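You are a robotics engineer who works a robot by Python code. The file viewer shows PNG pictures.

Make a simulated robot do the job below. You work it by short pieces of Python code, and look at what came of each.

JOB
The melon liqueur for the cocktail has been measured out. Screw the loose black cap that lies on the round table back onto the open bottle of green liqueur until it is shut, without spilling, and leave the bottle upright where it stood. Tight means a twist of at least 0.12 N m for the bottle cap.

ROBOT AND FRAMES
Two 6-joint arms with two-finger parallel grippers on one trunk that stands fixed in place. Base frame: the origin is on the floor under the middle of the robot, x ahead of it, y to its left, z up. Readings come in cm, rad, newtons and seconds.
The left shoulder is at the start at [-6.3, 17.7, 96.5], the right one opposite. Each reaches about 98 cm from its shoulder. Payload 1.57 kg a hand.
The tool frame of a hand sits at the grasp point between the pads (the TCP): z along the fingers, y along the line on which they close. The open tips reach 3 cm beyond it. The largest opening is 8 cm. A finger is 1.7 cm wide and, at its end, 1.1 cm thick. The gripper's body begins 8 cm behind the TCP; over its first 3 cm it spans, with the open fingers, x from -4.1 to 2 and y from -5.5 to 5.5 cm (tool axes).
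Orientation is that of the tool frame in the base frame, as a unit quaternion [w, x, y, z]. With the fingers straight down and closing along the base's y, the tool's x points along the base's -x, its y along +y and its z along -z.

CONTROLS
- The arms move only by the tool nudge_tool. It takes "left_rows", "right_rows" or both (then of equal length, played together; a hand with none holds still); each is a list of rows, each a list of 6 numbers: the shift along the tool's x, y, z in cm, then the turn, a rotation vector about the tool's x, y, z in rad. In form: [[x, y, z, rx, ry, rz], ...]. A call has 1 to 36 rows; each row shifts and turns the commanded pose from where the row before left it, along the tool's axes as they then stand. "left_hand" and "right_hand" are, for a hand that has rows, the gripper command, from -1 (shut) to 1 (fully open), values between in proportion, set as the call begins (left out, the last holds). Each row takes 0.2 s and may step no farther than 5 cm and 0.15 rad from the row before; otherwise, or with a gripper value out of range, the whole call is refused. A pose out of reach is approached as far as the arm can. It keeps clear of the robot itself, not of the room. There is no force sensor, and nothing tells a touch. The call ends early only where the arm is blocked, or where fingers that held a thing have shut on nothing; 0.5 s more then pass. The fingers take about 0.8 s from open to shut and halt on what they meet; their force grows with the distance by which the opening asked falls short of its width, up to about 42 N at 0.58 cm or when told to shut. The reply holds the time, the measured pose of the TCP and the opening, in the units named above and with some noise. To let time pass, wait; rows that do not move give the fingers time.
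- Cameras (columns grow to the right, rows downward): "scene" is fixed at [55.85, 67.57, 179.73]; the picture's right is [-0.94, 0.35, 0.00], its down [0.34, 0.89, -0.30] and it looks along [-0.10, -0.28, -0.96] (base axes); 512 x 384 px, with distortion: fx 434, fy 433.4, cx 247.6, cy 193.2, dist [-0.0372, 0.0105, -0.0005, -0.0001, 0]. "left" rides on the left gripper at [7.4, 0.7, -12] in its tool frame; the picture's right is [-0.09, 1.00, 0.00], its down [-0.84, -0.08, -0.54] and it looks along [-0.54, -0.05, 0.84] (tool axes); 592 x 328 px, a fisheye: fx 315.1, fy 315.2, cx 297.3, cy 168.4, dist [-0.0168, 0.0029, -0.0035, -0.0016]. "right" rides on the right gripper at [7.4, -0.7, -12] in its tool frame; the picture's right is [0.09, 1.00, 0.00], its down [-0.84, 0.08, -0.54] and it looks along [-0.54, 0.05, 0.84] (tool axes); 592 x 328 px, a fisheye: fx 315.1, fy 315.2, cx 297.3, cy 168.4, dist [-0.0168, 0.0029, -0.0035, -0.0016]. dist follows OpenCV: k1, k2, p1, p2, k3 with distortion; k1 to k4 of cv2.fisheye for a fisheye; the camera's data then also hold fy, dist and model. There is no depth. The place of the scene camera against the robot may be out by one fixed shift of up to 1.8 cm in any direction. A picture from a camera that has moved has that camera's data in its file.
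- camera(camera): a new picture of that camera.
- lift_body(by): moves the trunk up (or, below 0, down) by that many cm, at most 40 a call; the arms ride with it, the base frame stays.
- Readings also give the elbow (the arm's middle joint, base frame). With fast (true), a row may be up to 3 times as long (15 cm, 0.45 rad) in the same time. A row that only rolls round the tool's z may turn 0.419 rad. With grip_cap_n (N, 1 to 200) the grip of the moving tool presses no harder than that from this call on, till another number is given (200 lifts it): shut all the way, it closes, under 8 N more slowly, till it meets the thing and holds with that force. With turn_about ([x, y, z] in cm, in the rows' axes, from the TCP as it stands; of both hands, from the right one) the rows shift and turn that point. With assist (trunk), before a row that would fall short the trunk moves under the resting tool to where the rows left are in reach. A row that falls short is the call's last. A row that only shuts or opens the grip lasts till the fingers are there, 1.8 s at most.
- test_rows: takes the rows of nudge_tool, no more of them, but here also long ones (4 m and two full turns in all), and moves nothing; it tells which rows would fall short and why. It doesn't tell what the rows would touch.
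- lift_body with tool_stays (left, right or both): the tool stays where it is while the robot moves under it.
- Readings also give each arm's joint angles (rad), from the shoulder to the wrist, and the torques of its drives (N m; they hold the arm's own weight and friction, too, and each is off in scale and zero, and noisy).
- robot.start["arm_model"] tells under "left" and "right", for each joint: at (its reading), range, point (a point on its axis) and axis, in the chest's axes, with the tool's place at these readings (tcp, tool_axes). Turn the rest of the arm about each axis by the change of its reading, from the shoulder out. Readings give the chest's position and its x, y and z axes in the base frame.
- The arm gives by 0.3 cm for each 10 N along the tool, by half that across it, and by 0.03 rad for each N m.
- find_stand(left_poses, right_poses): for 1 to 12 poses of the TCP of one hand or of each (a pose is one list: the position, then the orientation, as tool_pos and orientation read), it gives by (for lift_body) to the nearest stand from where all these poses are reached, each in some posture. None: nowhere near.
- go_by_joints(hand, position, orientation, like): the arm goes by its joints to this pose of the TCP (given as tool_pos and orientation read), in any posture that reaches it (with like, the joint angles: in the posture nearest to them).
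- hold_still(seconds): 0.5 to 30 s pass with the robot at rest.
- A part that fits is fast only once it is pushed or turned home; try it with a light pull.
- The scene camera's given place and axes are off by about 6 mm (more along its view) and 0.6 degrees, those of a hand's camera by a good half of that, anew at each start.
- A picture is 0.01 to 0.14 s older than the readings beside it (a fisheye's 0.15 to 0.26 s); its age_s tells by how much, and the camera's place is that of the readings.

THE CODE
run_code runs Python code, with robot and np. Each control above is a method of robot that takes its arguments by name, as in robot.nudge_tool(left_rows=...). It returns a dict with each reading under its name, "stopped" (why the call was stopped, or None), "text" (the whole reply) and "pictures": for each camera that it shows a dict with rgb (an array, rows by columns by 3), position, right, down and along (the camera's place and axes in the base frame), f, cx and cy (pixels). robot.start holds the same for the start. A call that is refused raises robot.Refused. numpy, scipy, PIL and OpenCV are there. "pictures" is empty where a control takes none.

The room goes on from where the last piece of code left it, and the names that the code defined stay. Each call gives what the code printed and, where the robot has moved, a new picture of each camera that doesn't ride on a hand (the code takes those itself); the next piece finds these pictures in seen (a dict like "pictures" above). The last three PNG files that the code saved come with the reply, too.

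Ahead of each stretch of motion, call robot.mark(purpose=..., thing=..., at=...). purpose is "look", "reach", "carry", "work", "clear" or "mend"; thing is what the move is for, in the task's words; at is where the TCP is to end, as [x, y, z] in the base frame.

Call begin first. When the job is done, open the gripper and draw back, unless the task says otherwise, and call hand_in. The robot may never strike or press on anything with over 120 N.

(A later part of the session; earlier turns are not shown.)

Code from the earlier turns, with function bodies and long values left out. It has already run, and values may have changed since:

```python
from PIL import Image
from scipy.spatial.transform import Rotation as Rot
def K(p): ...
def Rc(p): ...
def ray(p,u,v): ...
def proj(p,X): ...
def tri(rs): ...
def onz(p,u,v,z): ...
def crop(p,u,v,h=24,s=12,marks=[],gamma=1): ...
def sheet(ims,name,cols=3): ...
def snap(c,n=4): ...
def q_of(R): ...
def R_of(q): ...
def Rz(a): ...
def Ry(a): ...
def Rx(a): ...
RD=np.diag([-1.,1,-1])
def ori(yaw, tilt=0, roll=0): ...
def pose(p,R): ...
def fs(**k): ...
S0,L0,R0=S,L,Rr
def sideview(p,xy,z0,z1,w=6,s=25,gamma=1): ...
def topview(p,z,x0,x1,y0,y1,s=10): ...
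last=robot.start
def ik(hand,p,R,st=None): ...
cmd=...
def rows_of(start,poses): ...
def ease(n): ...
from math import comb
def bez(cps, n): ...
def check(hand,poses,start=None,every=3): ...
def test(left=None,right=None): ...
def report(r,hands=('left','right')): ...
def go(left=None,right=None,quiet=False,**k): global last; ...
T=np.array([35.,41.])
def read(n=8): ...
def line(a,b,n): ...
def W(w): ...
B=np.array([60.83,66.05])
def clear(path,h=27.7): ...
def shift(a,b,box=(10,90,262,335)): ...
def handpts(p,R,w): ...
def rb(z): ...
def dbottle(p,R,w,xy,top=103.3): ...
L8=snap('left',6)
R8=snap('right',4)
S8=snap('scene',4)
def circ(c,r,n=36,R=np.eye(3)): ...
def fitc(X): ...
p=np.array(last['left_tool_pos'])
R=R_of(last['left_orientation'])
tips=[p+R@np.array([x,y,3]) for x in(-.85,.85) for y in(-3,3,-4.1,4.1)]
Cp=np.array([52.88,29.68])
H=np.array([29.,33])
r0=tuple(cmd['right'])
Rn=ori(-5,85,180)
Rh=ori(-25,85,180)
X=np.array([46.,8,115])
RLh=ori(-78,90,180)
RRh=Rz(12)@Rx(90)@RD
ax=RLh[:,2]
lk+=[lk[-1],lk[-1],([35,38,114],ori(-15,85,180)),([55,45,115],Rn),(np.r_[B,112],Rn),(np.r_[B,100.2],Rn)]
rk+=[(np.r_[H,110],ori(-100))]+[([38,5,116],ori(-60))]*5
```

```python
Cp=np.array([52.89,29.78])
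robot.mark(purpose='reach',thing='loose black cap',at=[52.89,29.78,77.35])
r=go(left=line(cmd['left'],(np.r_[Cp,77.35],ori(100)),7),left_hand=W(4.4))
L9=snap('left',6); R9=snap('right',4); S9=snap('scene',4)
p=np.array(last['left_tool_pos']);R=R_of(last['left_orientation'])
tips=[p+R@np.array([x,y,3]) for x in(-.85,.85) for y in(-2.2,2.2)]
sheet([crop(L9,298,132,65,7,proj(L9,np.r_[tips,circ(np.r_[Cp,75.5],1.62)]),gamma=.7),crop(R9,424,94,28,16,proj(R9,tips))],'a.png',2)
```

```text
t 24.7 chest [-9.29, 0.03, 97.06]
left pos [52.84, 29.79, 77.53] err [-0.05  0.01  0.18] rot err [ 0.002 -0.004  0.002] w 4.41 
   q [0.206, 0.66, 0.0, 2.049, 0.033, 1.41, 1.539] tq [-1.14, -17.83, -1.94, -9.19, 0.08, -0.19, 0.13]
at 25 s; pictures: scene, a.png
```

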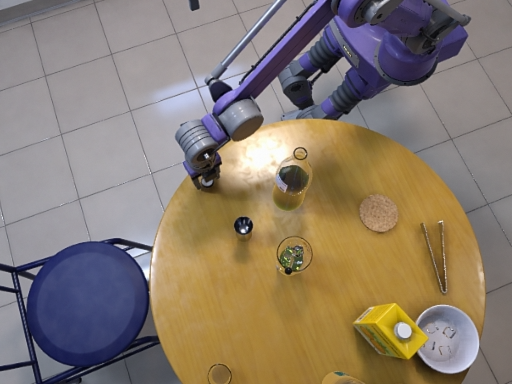

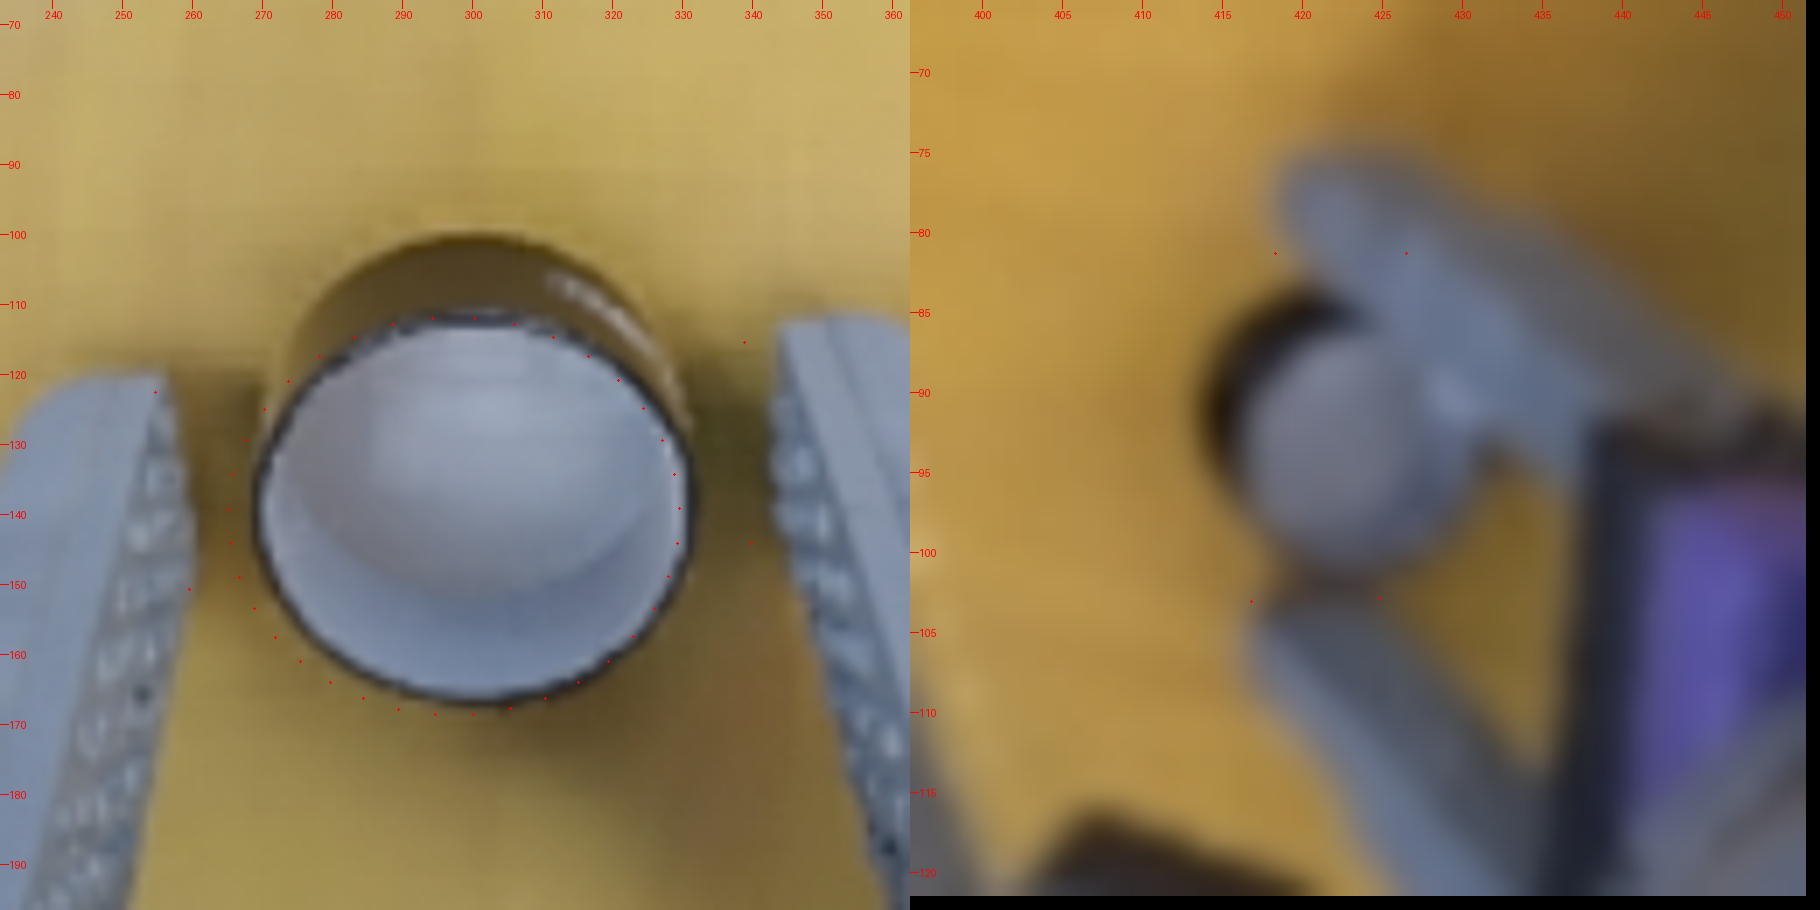

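```python
r=go(left=[tuple(cmd['left'])],left_hand=-1,grip_cap_n=15)
L10=snap('left',6)
print(tri([ray(L9,300.3,138.5),ray(L8,299.65,91.2)]))
def slerp(R,R2,s): return R@Rot.from_rotvec(Rot.from_matrix(R.T@R2).as_rotvec()*s).as_matrix()
def bz(cps,s):
    cps=np.array(cps,float); m=len(cps)-1
    return sum(comb(m,k)*s**k*(1-s)**(m-k)*cps[k] for k in range(m+1))
def wpath(start,end,mids,n,rs=(0,1)):
    w0=start[0]-22*start[1][:,2]; w1=np.array(end[0])-22*end[1][:,2]; out=[]
    for s in ease(n):
        R=slerp(start[1],end[1],float(bz(rs,s))); out.append((bz([w0]+mids+[w1],s)+22*R[:,2],R))
    return out
lp=wpath(cmd['left'],(X-2.8*ax,RLh),[[53,30,112],[50,30,117]],20,(0,0,.6,1))
rp=wpath(cmd['right'],(X+7*ax,RRh),[[48,-17,131]],20)
check('left',lp);check('right',rp);test(left=lp,right=rp)
from scipy.spatial.distance import cdist
print([float(cdist(handpts(*a,3.2),handpts(*b,5)).min().round(1)) for a,b in zip(lp,rp)])
print([float(round(dbottle(p,R,3.2,T),1)) for p,R in lp])
sheet([crop(L10,298,132,65,7,gamma=.7)],'a.png',2)
```

```text
t 26.0 chest [-9.29, 0.03, 97.06]
left pos [52.85, 29.78, 77.53] err [-0.04  0.    0.18] rot err [ 0.003 -0.003  0.002] w 3.29 
   q [0.206, 0.66, 0.0, 2.049, 0.033, 1.41, 1.539] tq [-0.79, -18.02, -1.73, -9.54, 0.08, -0.2, 0.13]
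(array([52.754, 29.853, 75.003]), [0.02, 0.02])
max step 3.78 0.15
0 [52.9 29.8 77.6] [0.206 0.662 0.    2.048 0.033 1.413 1.537]
3 [52.9 29.2 81.1] [0.209 0.603 0.    1.972 0.063 1.414 1.53 ]
6 [53.  25.8 86.7] [0.216 0.513 0.    1.859 0.233 1.421 1.499]
9 [52.6 19.  93.9] [0.231 0.414 0.    1.775 0.591 1.456 1.444]
12 [ 50.9  12.8 103. ] [0.258 0.309 0.    1.758 1.033 1.535 1.4  ]
15 [ 47.9  10.5 110.9] [0.293 0.215 0.    1.792 1.401 1.627 1.398]
18 [ 45.6  10.7 114.7] [0.32  0.161 0.    1.827 1.591 1.682 1.415]
19 [ 45.4  10.7 115. ] [0.322 0.157 0.    1.831 1.604 1.686 1.417]
max step 0.62 0.118
0 [ 44.9   5.3 116.2] [-0.476  0.39   0.     0.981 -0.064  1.423  0.479]
3 [ 45.1   4.5 115. ] [-0.393  0.317  0.     1.065  0.098  1.378  0.353]
6 [ 45.5   3.6 113.6] [-0.251  0.25   0.     1.191  0.408  1.376  0.127]
9 [ 45.9   3.1 113.3] [-0.11   0.239  0.     1.339  0.772  1.483 -0.078]
12 [ 46.4   2.6 113.9] [-0.013  0.282  0.     1.493  1.107  1.642 -0.175]
15 [ 47.    1.8 114.7] [ 0.034  0.348  0.     1.623  1.375  1.767 -0.184]
18 [ 47.4   1.2 115. ] [ 0.049  0.394  0.     1.694  1.525  1.824 -0.168]
19 [ 47.5   1.2 115. ] [ 0.05   0.398  0.     1.7    1.536  1.827 -0.167]
every row is in reach
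[23.9, 23.1, 21.9, 20.3, 18.5, 16.6, 14.6, 12.8, 11.3, 10.3, 8.4, 7.3, 7.6, 5.7, 3.4, 2.7, 3.2, 3.5, 4.0, 4.2]
[10.4, 10.4, 10.4, 10.6, 10.9, 11.5, 12.3, 13.3, 13.6, 13.9, 14.4, 14.8, 15.3, 15.7, 16.0, 16.2, 16.3, 16.3, 16.4, 16.4]
at 26 s; pictures: scene, a.png
```

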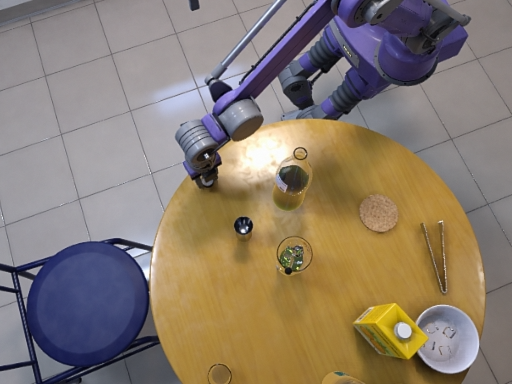

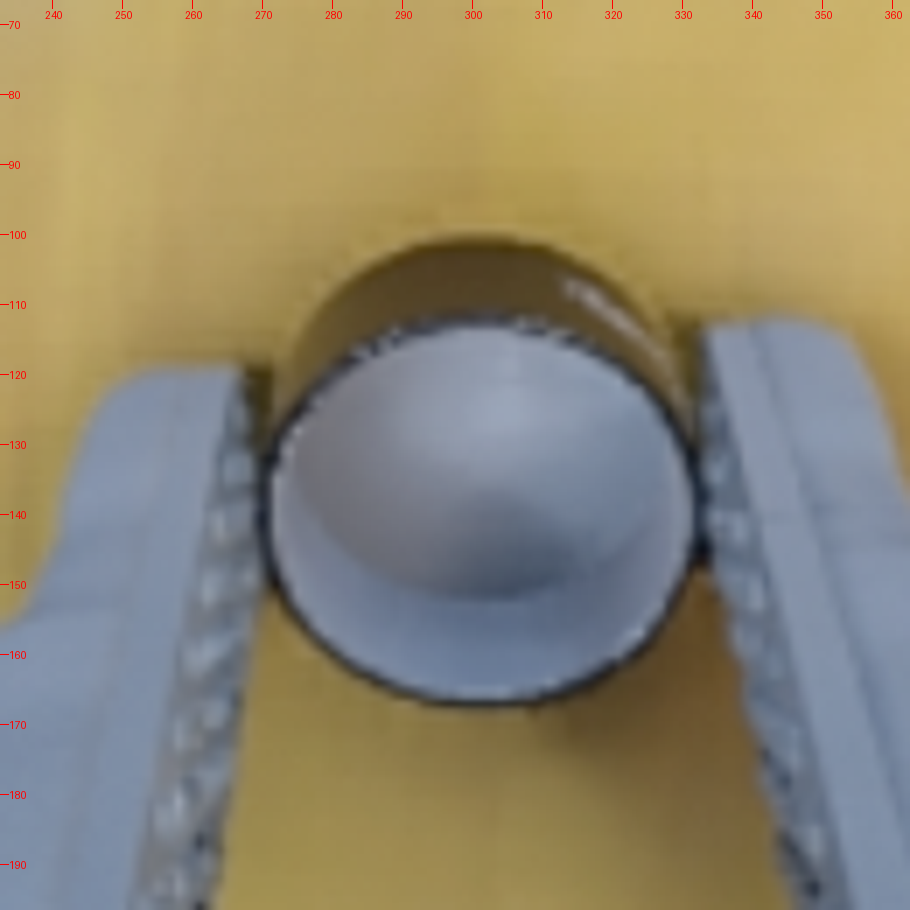

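```python
robot.mark(purpose='carry',thing='loose black cap',at=[float(x) for x in X-3.3*ax])
r=go(left=line(cmd['left'],(cmd['left'][0]+[0,0,3],cmd['left'][1]),4))
L11=snap('left',6); R11=snap('right',4); L11b=snap('left',6)
print(shift(L10,L11,(110,170,275,328)),shift(L10,L11b,(110,170,275,328)))
sheet([crop(L11b,298,132,65,7,gamma=.7),crop(R11,424,94,28,16)],'a.png',2)
```

```text
t 27.2 chest [-9.29, 0.03, 97.06]
left pos [52.81, 29.72, 80.56] err [-0.08 -0.06  0.21] rot err [ 0.003 -0.003  0.002] w 3.29 
   q [0.208, 0.607, 0.0, 1.984, 0.033, 1.41, 1.538] tq [-1.53, -17.37, -1.8, -9.76, 0.12, -0.18, 0.19]
(0, 0, 0.8880216479301453) (0, 0, 0.8876575231552124)
at 27 s; pictures: scene, a.png
```

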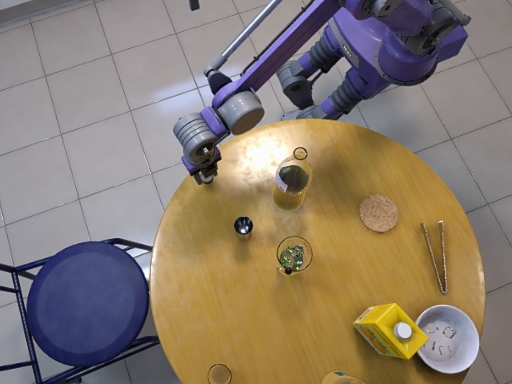

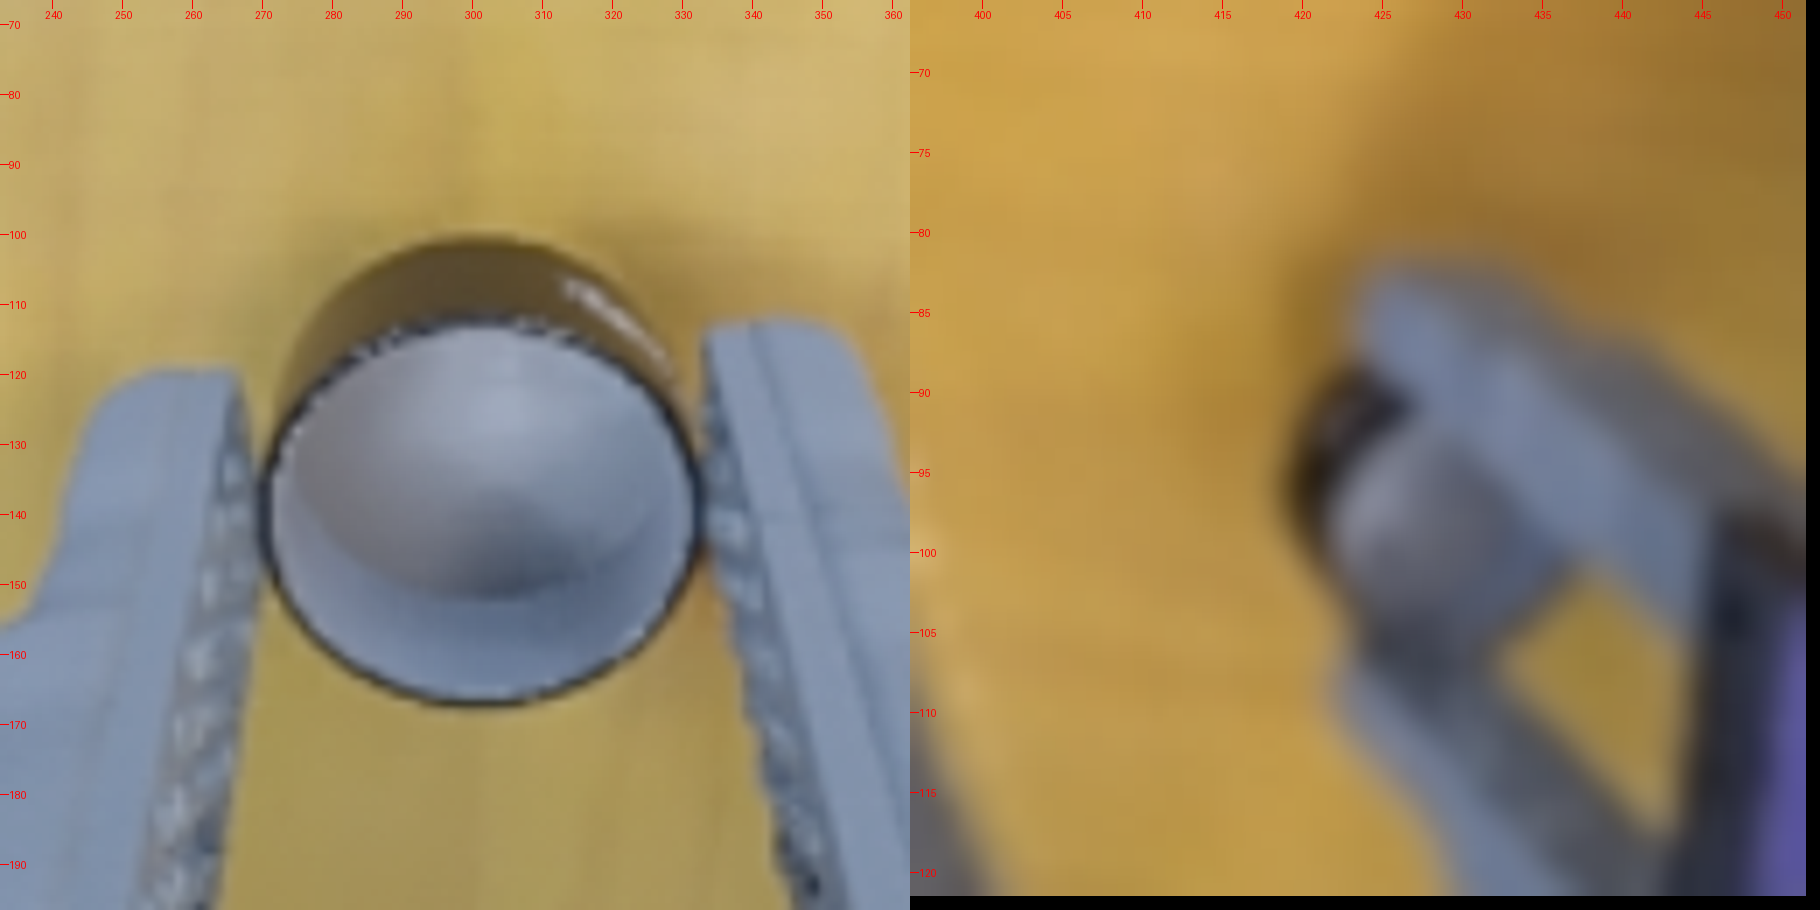

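```python
lp=wpath(cmd['left'],(X-3.25*ax,RLh),[[53,30,113],[50,34,117]],22,(0,0.05,.55,1))
rp=wpath(cmd['right'],(X+8*ax,RRh),[[48,-22,131]],22)
check('left',lp,every=30);check('right',rp,every=30)
d=[float(cdist(np.r_[handpts(*a,3.3),circ(a[0]+4*a[1][:,2],1.7,12,a[1])],handpts(*b,5)).min().round(1)) for a,b in zip(lp,rp)];print(d)
if min(d)>3:
    r=go(left=lp,right=rp,right_hand=W(5))
    L12=snap('left',6); R12=snap('right',6); st12=last
    Image.fromarray(L12['rgb']).resize((1776,984),Image.BICUBIC).save('a.png')
    Image.fromarray(R12['rgb']).resize((1776,984),Image.BICUBIC).save('b.png')
```

```text
max step 3.1 0.13
0 [52.9 29.8 80.5] [0.207 0.612 0.    1.983 0.035 1.413 1.535]
21 [ 45.3  11.2 115. ] [0.332 0.159 0.    1.831 1.604 1.696 1.417]
max step 0.81 0.108
0 [ 44.9   5.2 116.3] [-0.476  0.39   0.     0.981 -0.066  1.424  0.48 ]
21 [ 47.7   0.2 115. ] [ 0.068  0.406  0.     1.696  1.536  1.845 -0.167]
[21.4, 20.9, 20.2, 19.2, 18.2, 17.2, 16.3, 15.4, 14.8, 14.5, 13.2, 12.2, 11.7, 11.8, 10.3, 7.5, 5.7, 4.6, 4.5, 4.4, 4.4, 4.4]
t 31.9 chest [-9.29, 0.04, 97.06]
left pos [45.33, 11.24, 115.09] err [0.01 0.06 0.09] rot err [-0.     0.002 -0.003] w 3.29 
   q [0.332, 0.159, 0.0, 1.824, 1.604, 1.7, 1.419] tq [-1.64, -12.49, -1.82, -10.26, 1.19, -0.1, 0.13]
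right pos [47.72, 0.12, 115.08] err [ 0.06 -0.05  0.08] rot err [-0.002  0.001 -0.004] w 5.02 
   q [0.068, 0.401, 0.0, 1.691, 1.538, 1.843, -0.164] tq [0.54, -18.12, -0.61, -10.11, 0.97, 0.15, -0.06]
at 32 s; pictures: scene, a.png, b.png
```

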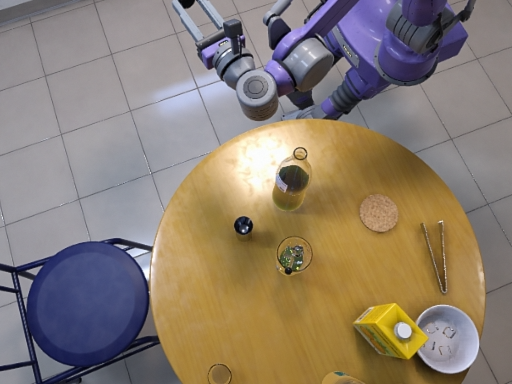

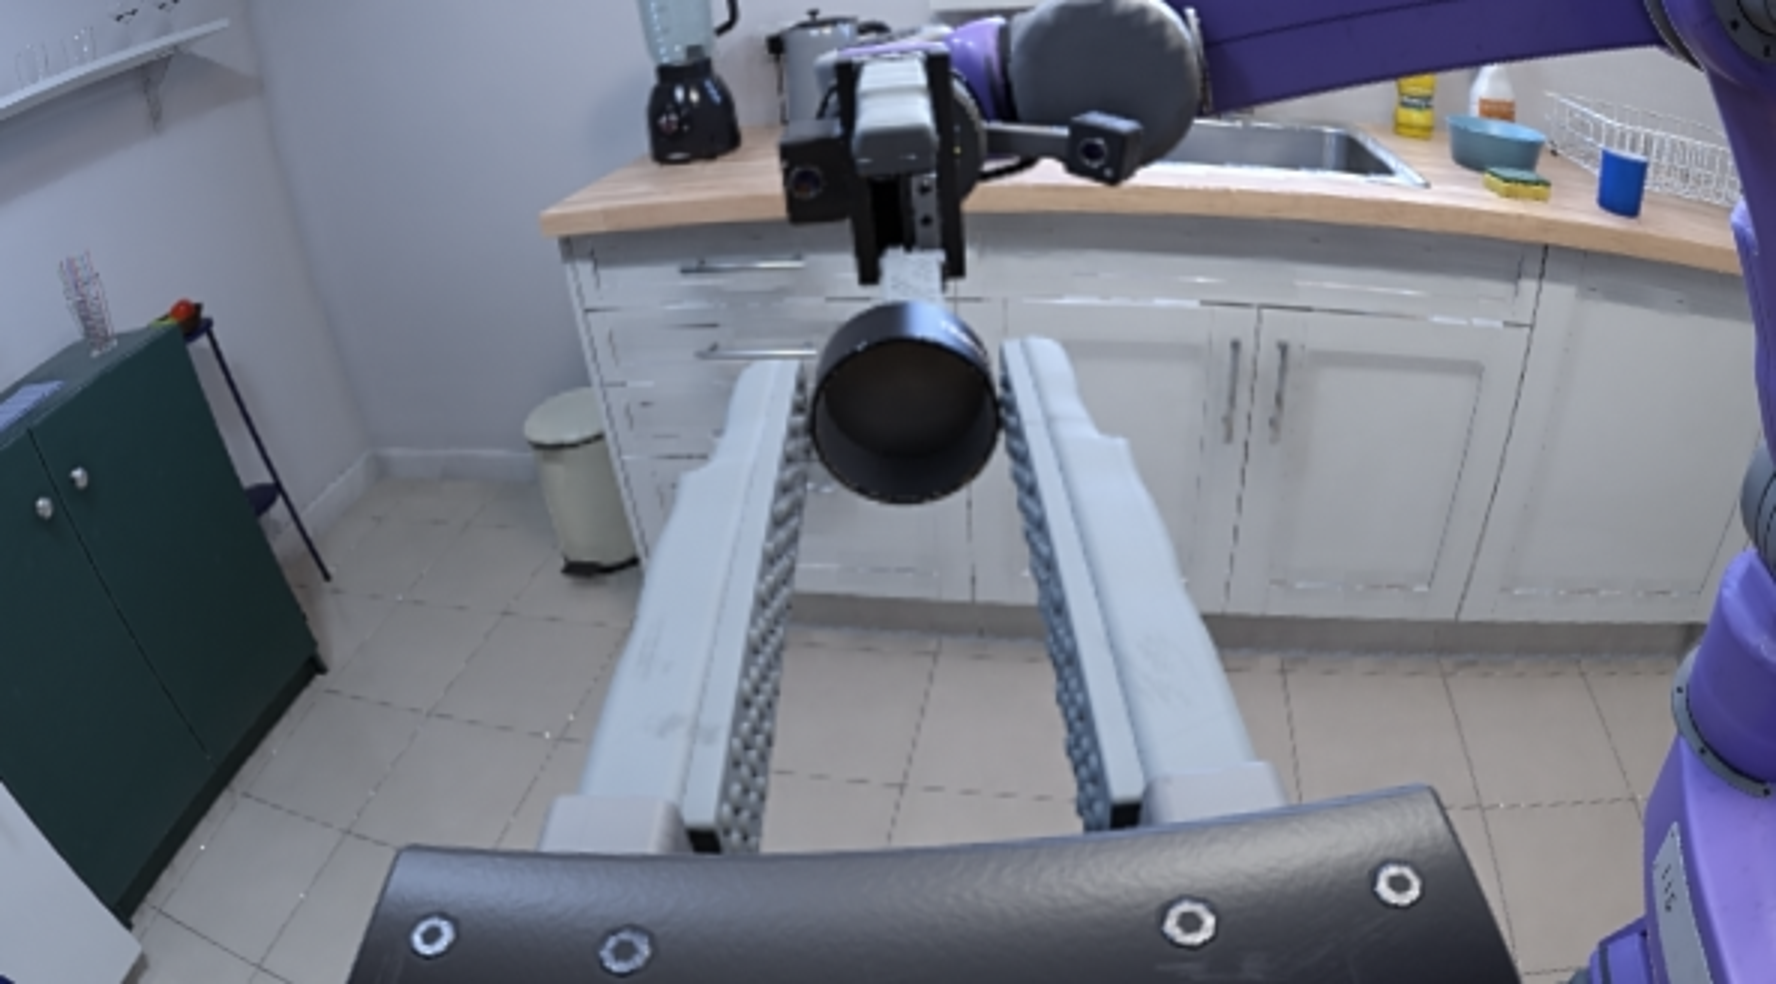

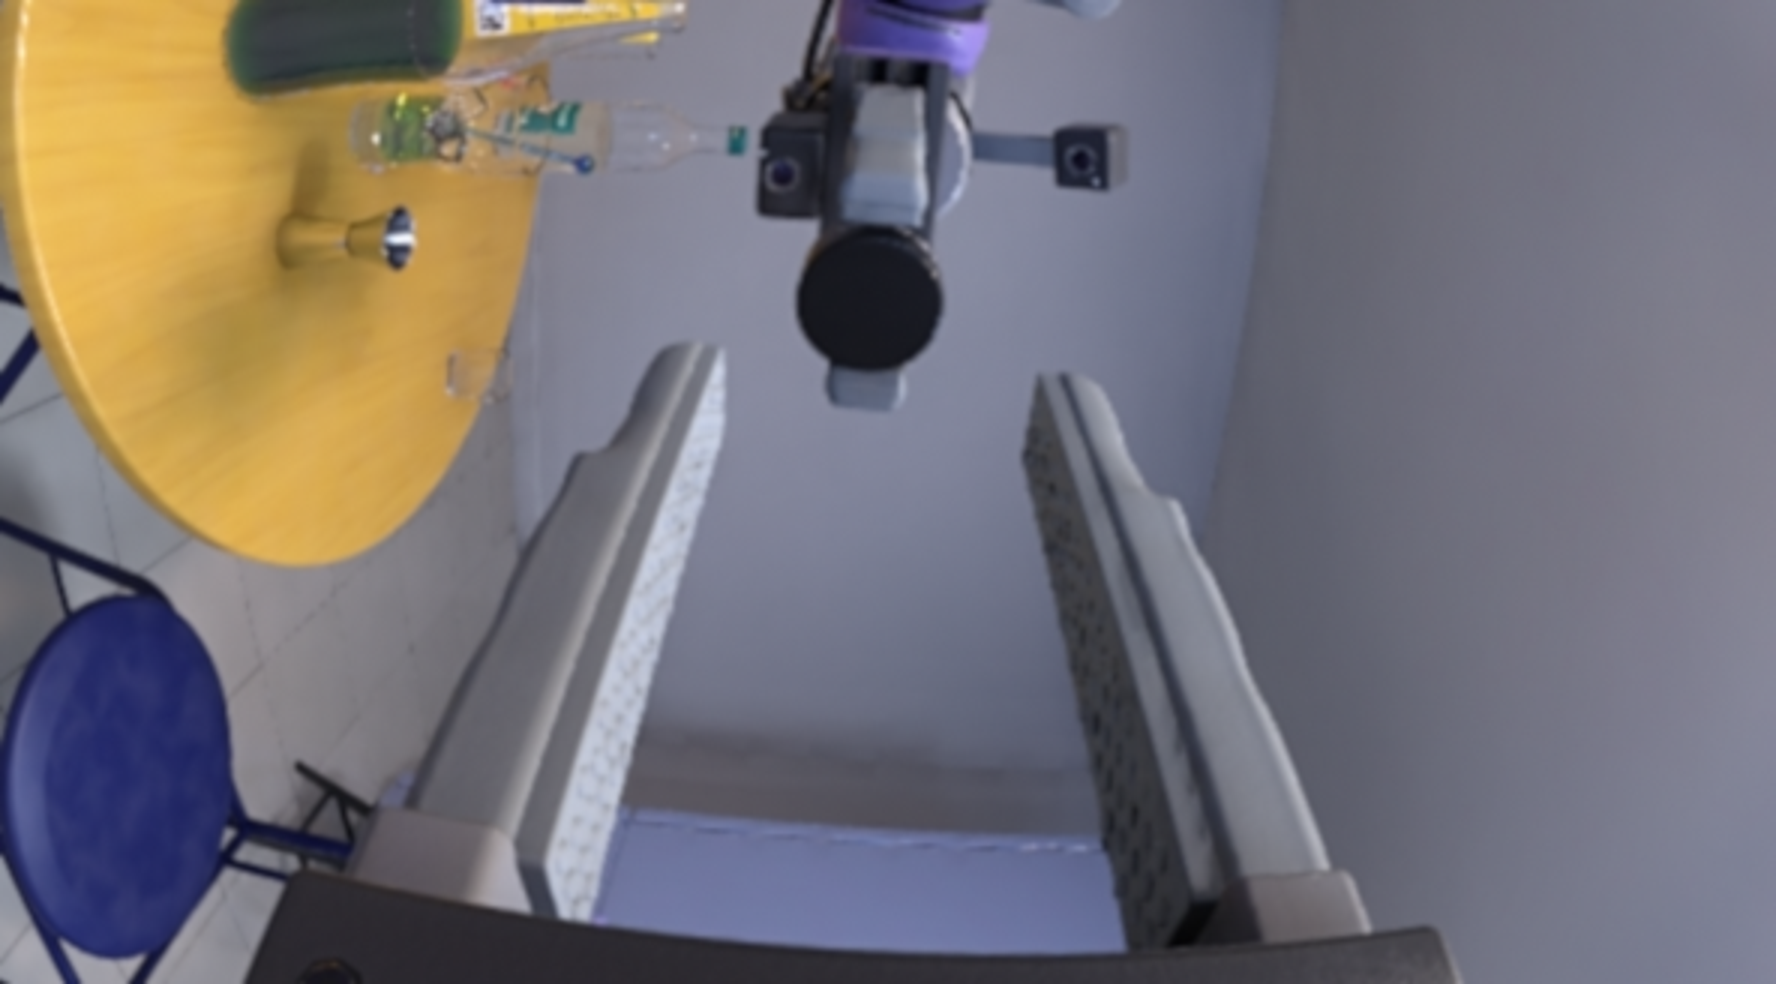

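```python
def cur(h,st=None):
    st=st or last; return np.array(st[h+'_tool_pos']),R_of(st[h+'_orientation'])
def toolcam(p,h):
    q=dict(p); s=1 if h=='left' else -1
    q['position']=np.array([7.4,0.68*s,-12.1]); 
    al=np.array([-0.541,-0.0505*s,0.8395]); rt=np.array([-0.0925*s,0.9957,0]); al/=np.linalg.norm(al); rt-=al*(al@rt); rt/=np.linalg.norm(rt)
    q['along']=al;q['right']=rt;q['down']=np.cross(al,rt); return q
for h,p in(('left',L12),('right',R12)):
    a,R=cur(h); print(h,R.T@(p['position']-a),R.T@p['along'])
pl,Rl=cur('left'); pr,Rr_=cur('right')
face=circ(pl+Rl@[0,0,4.0],1.65,36,Rl)
rt=[pr+Rr_@[x,y,3] for x in(-.85,.85) for y in(-2.6,2.6)]
lt=[pl+Rl@[x,y,3] for x in(-.85,.85) for y in(-1.7,1.7,-2.8,2.8)]
o,d=ray(R12,289.7,100.7); print(Rr_.T@(o+21.35*d-pr), Rr_.T@(face.mean(0)-pr))
sheet([crop(R12,292,105,65,7,proj(R12,np.r_[face,rt,lt]),gamma=.6),crop(L12,300,100,75,6,proj(L12,np.r_[face,rt,lt]),gamma=.6)],'a.png')
print(proj(R12,L12['position'])*3+1,proj(L12,R12['position'])*3+1)
```

```text
left [  7.306   0.594 -11.913] [-0.539 -0.048  0.841]
right [  7.4    -0.597 -12.186] [-0.539  0.05   0.841]
[-0.064 -0.402  7.816] [0.067 0.018 7.374]
[[1083.156  165.993]] [[1086.603  162.166]]
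at 32 s; pictures: a.png
```

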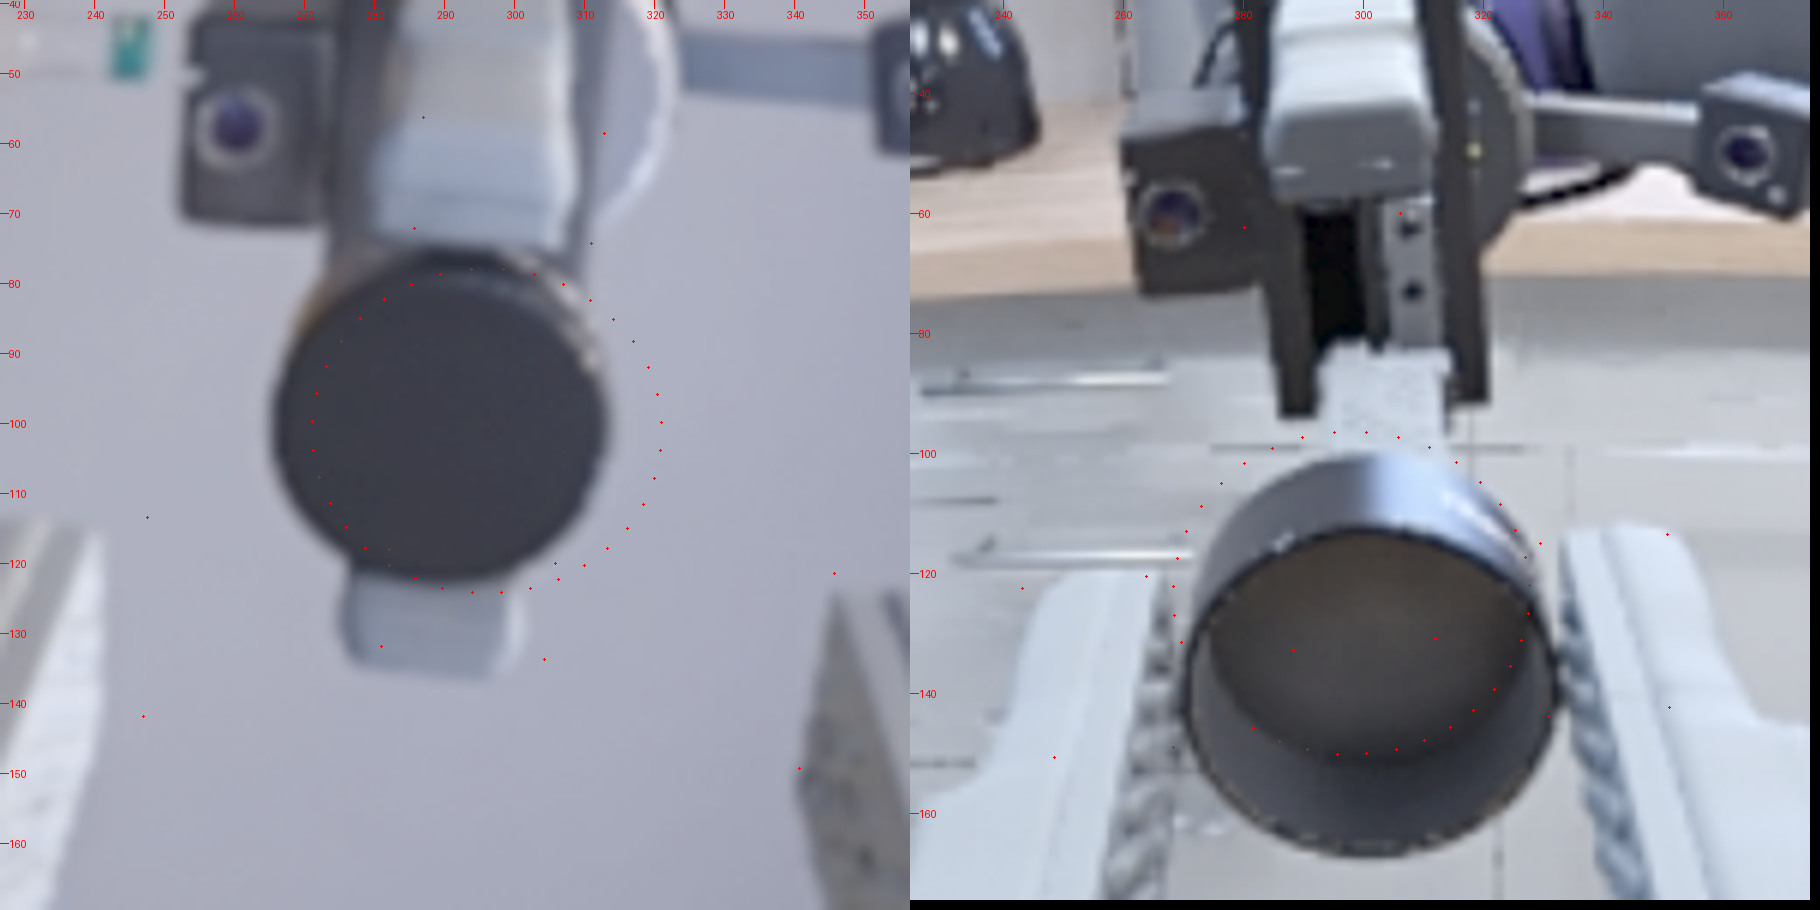

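```python
tgt=cmd['right'][0]+RRh@np.array([0,-0.17,5.7])
robot.mark(purpose='reach',thing='loose black cap',at=[float(x) for x in tgt])
r=go(right=line(cmd['right'],(tgt,RRh),7),right_hand=W(4.4))
report(r,['left'])
L13=snap('left',6); R13=snap('right',6); st13=last
sheet([crop(R13,292,135,65,7,gamma=.6),crop(L13,300,125,65,7,gamma=.6)],'a.png')
```

```text
t 33.8 chest [-9.29, 0.04, 97.06]
right pos [46.29, 5.86, 114.83] err [-0.19  0.11  0.  ] rot err [-0.002  0.001 -0.004] w 4.4 
   q [-0.035, 0.363, 0.0, 1.719, 1.538, 1.74, -0.161] tq [0.36, -17.91, -0.35, -9.83, 0.99, 0.15, -0.03]
left pos [45.33, 11.24, 115.08] err [0.01 0.06 0.08] rot err [-0.001  0.001 -0.002] w 3.29 
   q [0.332, 0.159, 0.0, 1.824, 1.604, 1.7, 1.419] tq [-1.13, -12.37, -2.01, -10.45, 1.14, -0.06, 0.13]
at 34 s; pictures: scene, a.png
```

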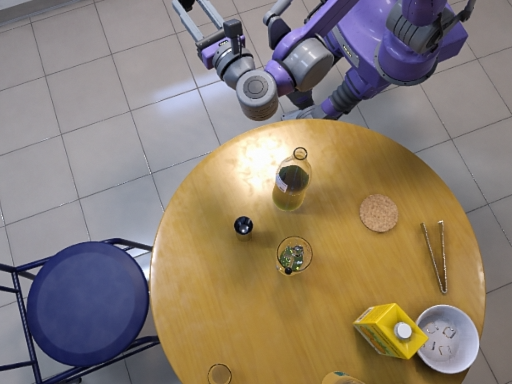

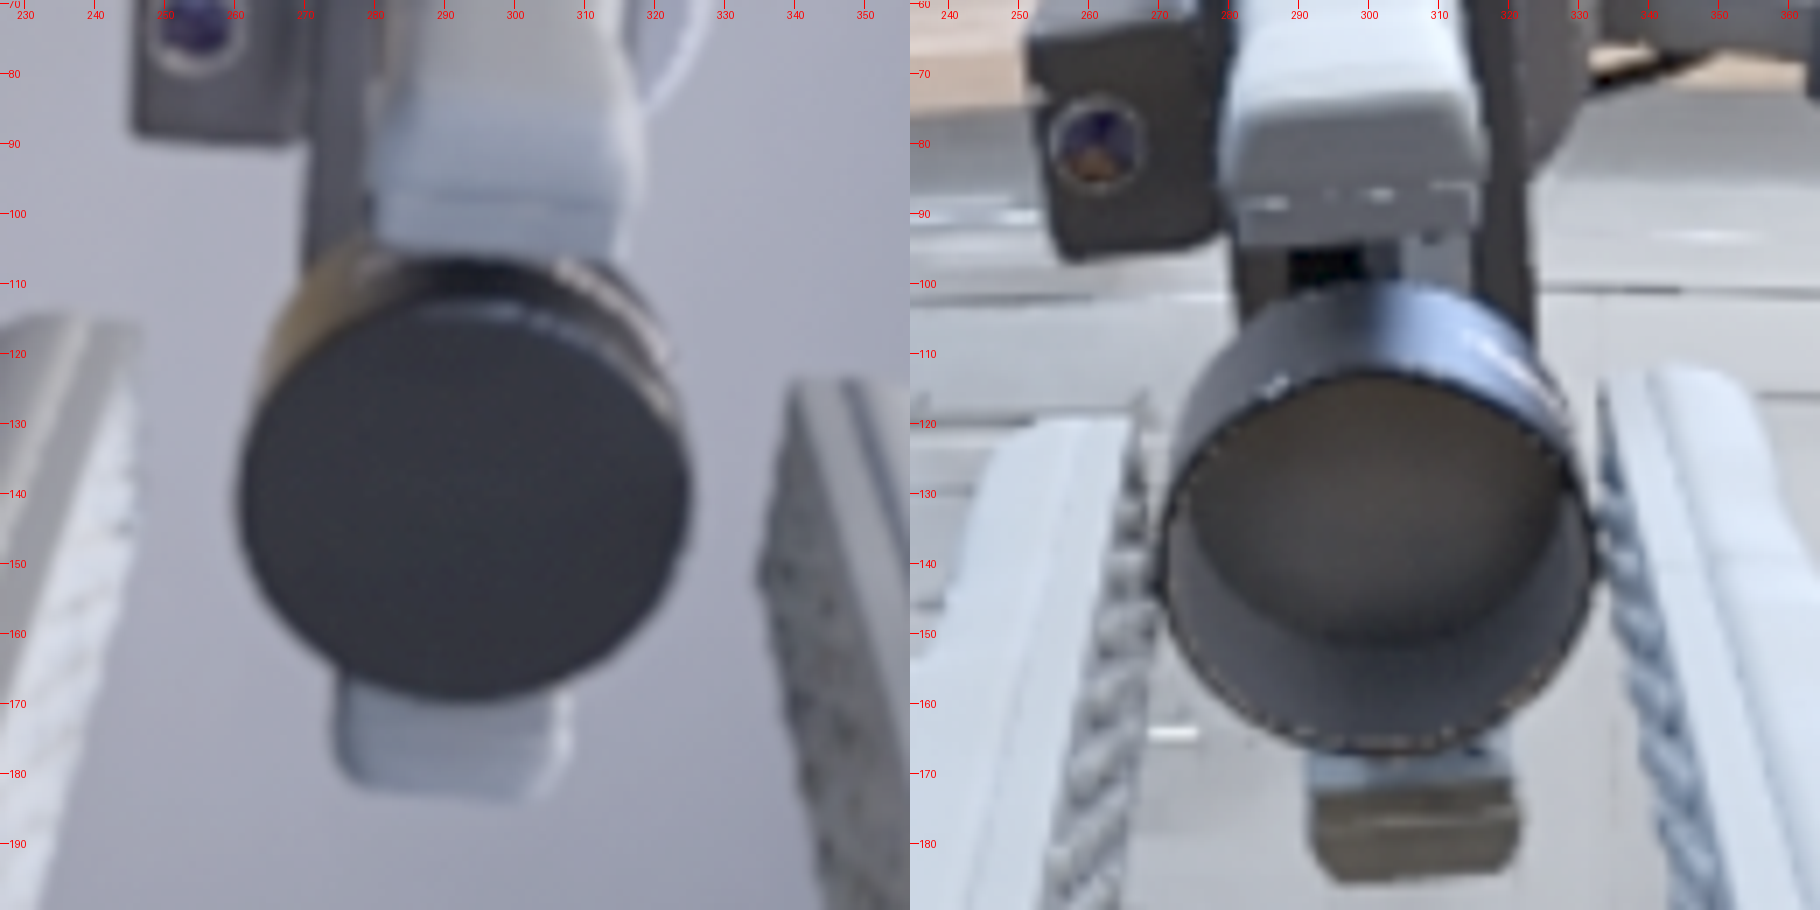

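```python
r=go(right=[tuple(cmd['right'])],right_hand=-1,grip_cap_n=22)
report(r,['left'])
L14=snap('left',4); R14=snap('right',4)
sheet([crop(R14,292,135,65,7,gamma=.6),crop(L14,300,125,65,7,gamma=.6)],'a.png')
```

```text
t 34.9 chest [-9.29, 0.03, 97.06]
right pos [46.3, 5.79, 114.89] err [-0.18  0.04  0.06] rot err [ 0.001  0.003 -0.003] w 3.23 
   q [-0.035, 0.365, 0.0, 1.717, 1.539, 1.742, -0.161] tq [-0.1, -18.07, -0.61, -9.71, 0.83, 0.08, -0.06]
left pos [45.33, 11.23, 115.06] err [0.01 0.05 0.06] rot err [-0.     0.002 -0.005] w 3.29 
   q [0.332, 0.159, 0.0, 1.824, 1.602, 1.7, 1.419] tq [-1.17, -12.46, -1.86, -11.05, 1.37, -0.02, 0.13]
at 35 s; pictures: scene, a.png
```

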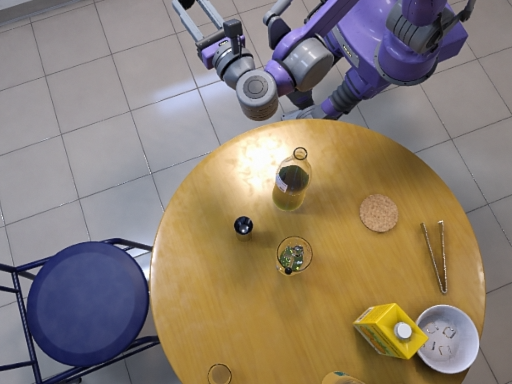

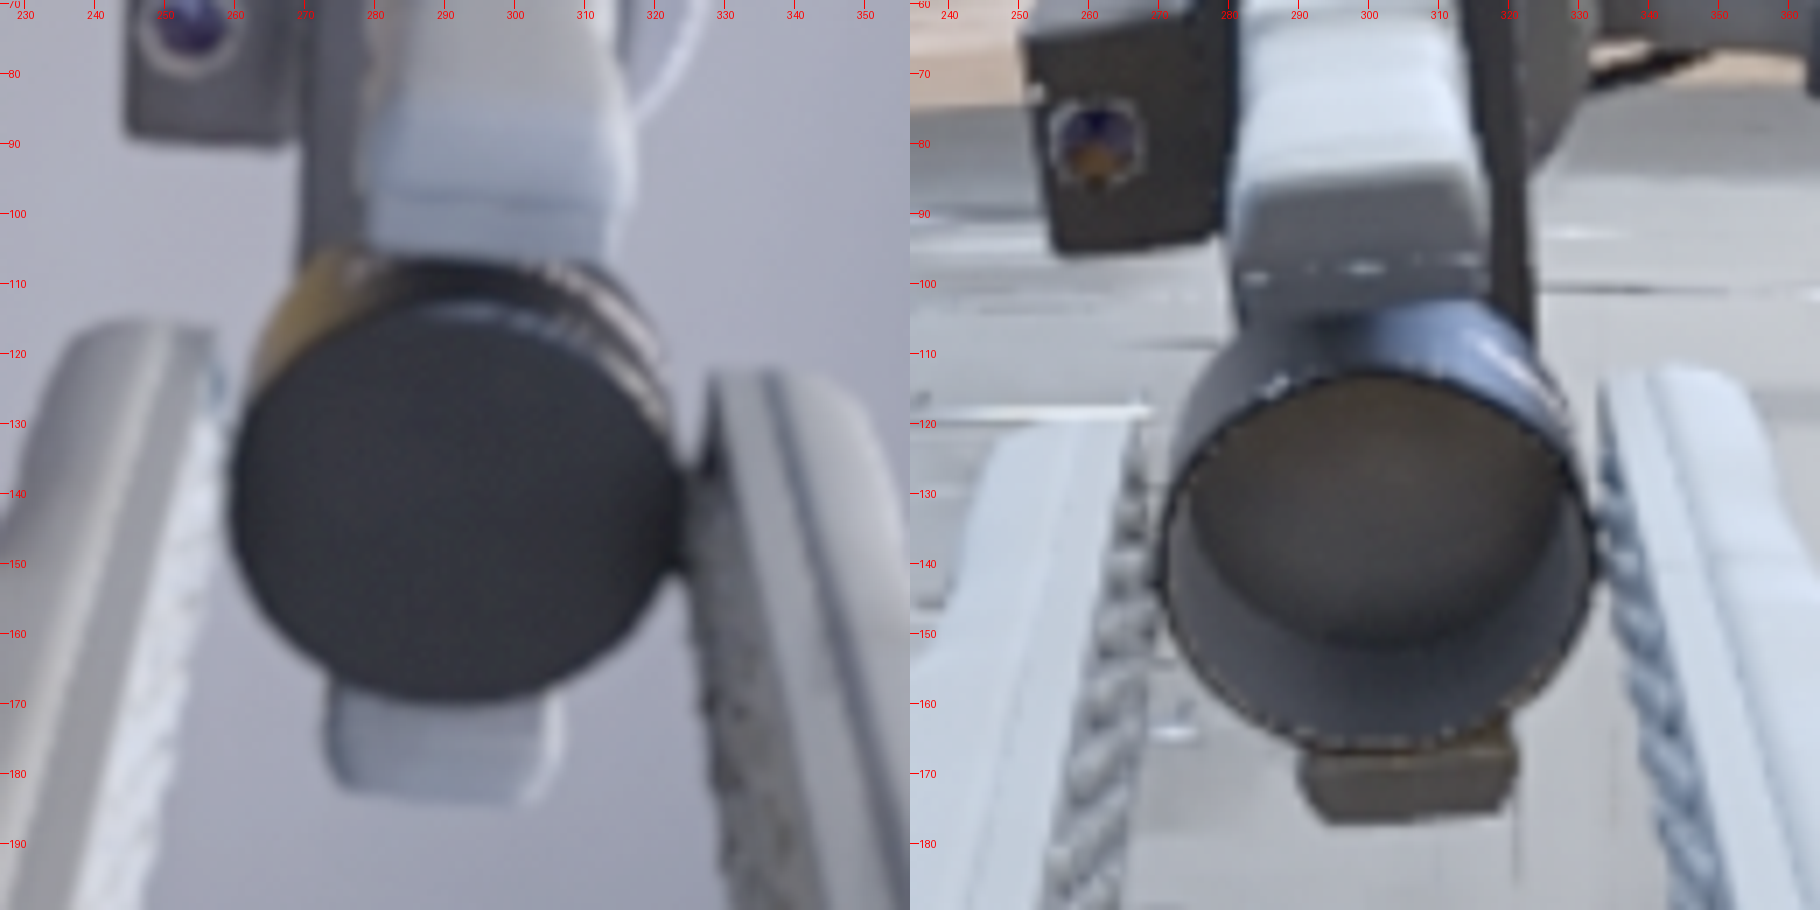

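```python
robot.mark(purpose='clear',thing='loose black cap',at=[float(x) for x in cmd['left'][0]-5*ax])
r=go(left=[tuple(cmd['left'])],left_hand=W(6.5),grip_cap_n=200)
report(r,['right'])
L15=snap('left',4); R15=snap('right',4)
sheet([crop(R15,292,135,65,7,gamma=.6),crop(L15,300,125,65,7,gamma=.6)],'a.png')
Tn=np.array([35.0,41.03])
lp=wpath(cmd['left'],(np.r_[Tn,106.0],Rn),[[38,44,116],[20,44,118],[13,43,117]],20,(0,0,.8,1,1))
def rpath(n):
    out=[]; w0=cmd['right'][0]-22*RRh[:,2]
    for s in ease(n):
        k=float(bz([0,0,.7,1],s))
        R=ori(102+(50-102)*k,90*(1-k),0)@Rz(90+(-60-90)*k)
        out.append((bz([w0,[52,-18,116],[47,-8,132],[39,10,134]],s)+22*R[:,2],R))
    return out
print(ori(102,90,90)-RRh)
N=36
lp=wpath(cmd['left'],(np.r_[Tn,106.0],Rn),[[38,44,116],[20,44,118],[13,43,117]],24,(0,0,.8,1,1))
rp=wpath(cmd['right'],([39,12,112],ori(95)),[[52,-18,116],[47,-8,132]],24,(0,0.05,.6,1))
check('left',lp);check('right',rp);test(left=lp,right=rp)
print([float(cdist(handpts(*a,6.5),np.r_[handpts(*b,3.3),circ(b[0]+3.9*b[1][:,2],1.7,12,b[1])]).min().round(1)) for a,b in zip(lp,rp)])
print([float(round(dbottle(p,R,6.5,T),1)) for p,R in lp])
print(np.array([p-22*R[:,2] for p,R in lp[::2]]))
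```

```text
t 35.7 chest [-9.29, 0.03, 97.06]
left pos [45.33, 11.27, 115.08] err [0.01 0.09 0.08] rot err [ 0.002  0.002 -0.003] w 6.48 
   q [0.333, 0.157, 0.0, 1.824, 1.602, 1.698, 1.419] tq [-1.61, -12.67, -2.03, -10.28, 1.18, -0.13, 0.15]
right pos [46.3, 5.79, 114.88] err [-0.18  0.04  0.05] rot err [ 0.001  0.003 -0.003] w 3.23 
   q [-0.035, 0.365, 0.0, 1.717, 1.539, 1.742, -0.161] tq [-0.1, -17.85, -0.31, -9.84, 1.03, 0.08, -0.06]
[[-0. -0.  0.]
 [ 0. -0.  0.]
 [-0.  0. -0.]]
max step 2.67 0.126
0 [ 45.3  11.4 115. ] [0.337 0.159 0.    1.83  1.605 1.701 1.417]
3 [ 44.7  14.3 115.3] [0.403 0.153 0.    1.828 1.608 1.736 1.421]
6 [ 44.2  19.3 115.7] [0.519 0.099 0.    1.837 1.623 1.682 1.436]
9 [ 43.5  25.9 115.7] [ 0.663 -0.018  0.     1.861  1.644  1.495  1.46 ]
12 [ 40.9  33.3 114.8] [ 0.813 -0.144  0.     1.898  1.656  1.282  1.486]
15 [ 37.4  38.5 112.7] [ 0.926 -0.213  0.     1.971  1.657  1.143  1.506]
18 [ 35.4  40.6 109.5] [ 0.971 -0.198  0.     2.093  1.655  1.081  1.514]
21 [ 35.   41.  106.7] [ 0.97  -0.138  0.     2.213  1.655  1.059  1.515]
23 [ 35.  41. 106.] [ 0.967 -0.119  0.     2.244  1.655  1.056  1.515]
max step 1.33 0.155
0 [ 46.5   5.7 114.8] [-0.034  0.371  0.     1.721  1.536  1.744 -0.165]
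3 [ 46.1   5.3 114.8] [-0.029  0.369  0.     1.706  1.509  1.765 -0.19 ]
6 [ 44.4   5.2 114.6] [-0.038  0.347  0.     1.657  1.403  1.811 -0.29 ]
9 [ 40.9   5.7 113.9] [-0.086  0.295  0.     1.565  1.166  1.844 -0.501]
12 [ 37.7   6.2 112.5] [-0.19   0.234  0.     1.442  0.819  1.788 -0.767]
15 [ 36.7   7.  111.4] [-0.345  0.203  0.     1.326  0.453  1.642 -0.951]
18 [ 37.7   9.  111.4] [-0.512  0.22   0.     1.25   0.142  1.511 -1.006]
21 [ 38.8  11.4 111.9] [-0.628  0.258  0.     1.217 -0.057  1.452 -1.002]
23 [ 39.  12. 112.] [-0.653  0.269  0.     1.212 -0.099  1.443 -0.999]
every row is in reach
[1.7, 1.6, 1.6, 2.3, 3.6, 4.8, 5.9, 7.1, 8.7, 10.9, 13.5, 16.2, 18.7, 20.9, 22.6, 23.8, 24.5, 24.7, 24.5, 24.1, 23.6, 23.1, 22.7, 22.6]
[15.8, 15.3, 14.5, 13.6, 12.6, 11.5, 10.5, 9.7, 9.2, 8.8, 8.7, 8.4, 7.9, 7.5, 7.5, 7.4, 7.3, 6.6, 5.6, 4.7, 3.8, 3.2, 2.8, 2.6]
[[ 40.692  32.925 115.02 ]
 [ 40.117  34.519 115.182]
 [ 38.51   36.971 115.501]
 [ 35.48   39.469 115.935]
 [ 31.134  41.435 116.349]
 [ 26.109  42.642 116.519]
 [ 21.293  43.168 116.193]
 [ 17.445  43.251 115.191]
 [ 14.927  43.145 113.511]
 [ 13.65   43.026 111.41 ]
 [ 13.219  42.96  109.391]
 [ 13.165  42.941 108.1  ]]
at 36 s; pictures: scene, a.png
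```

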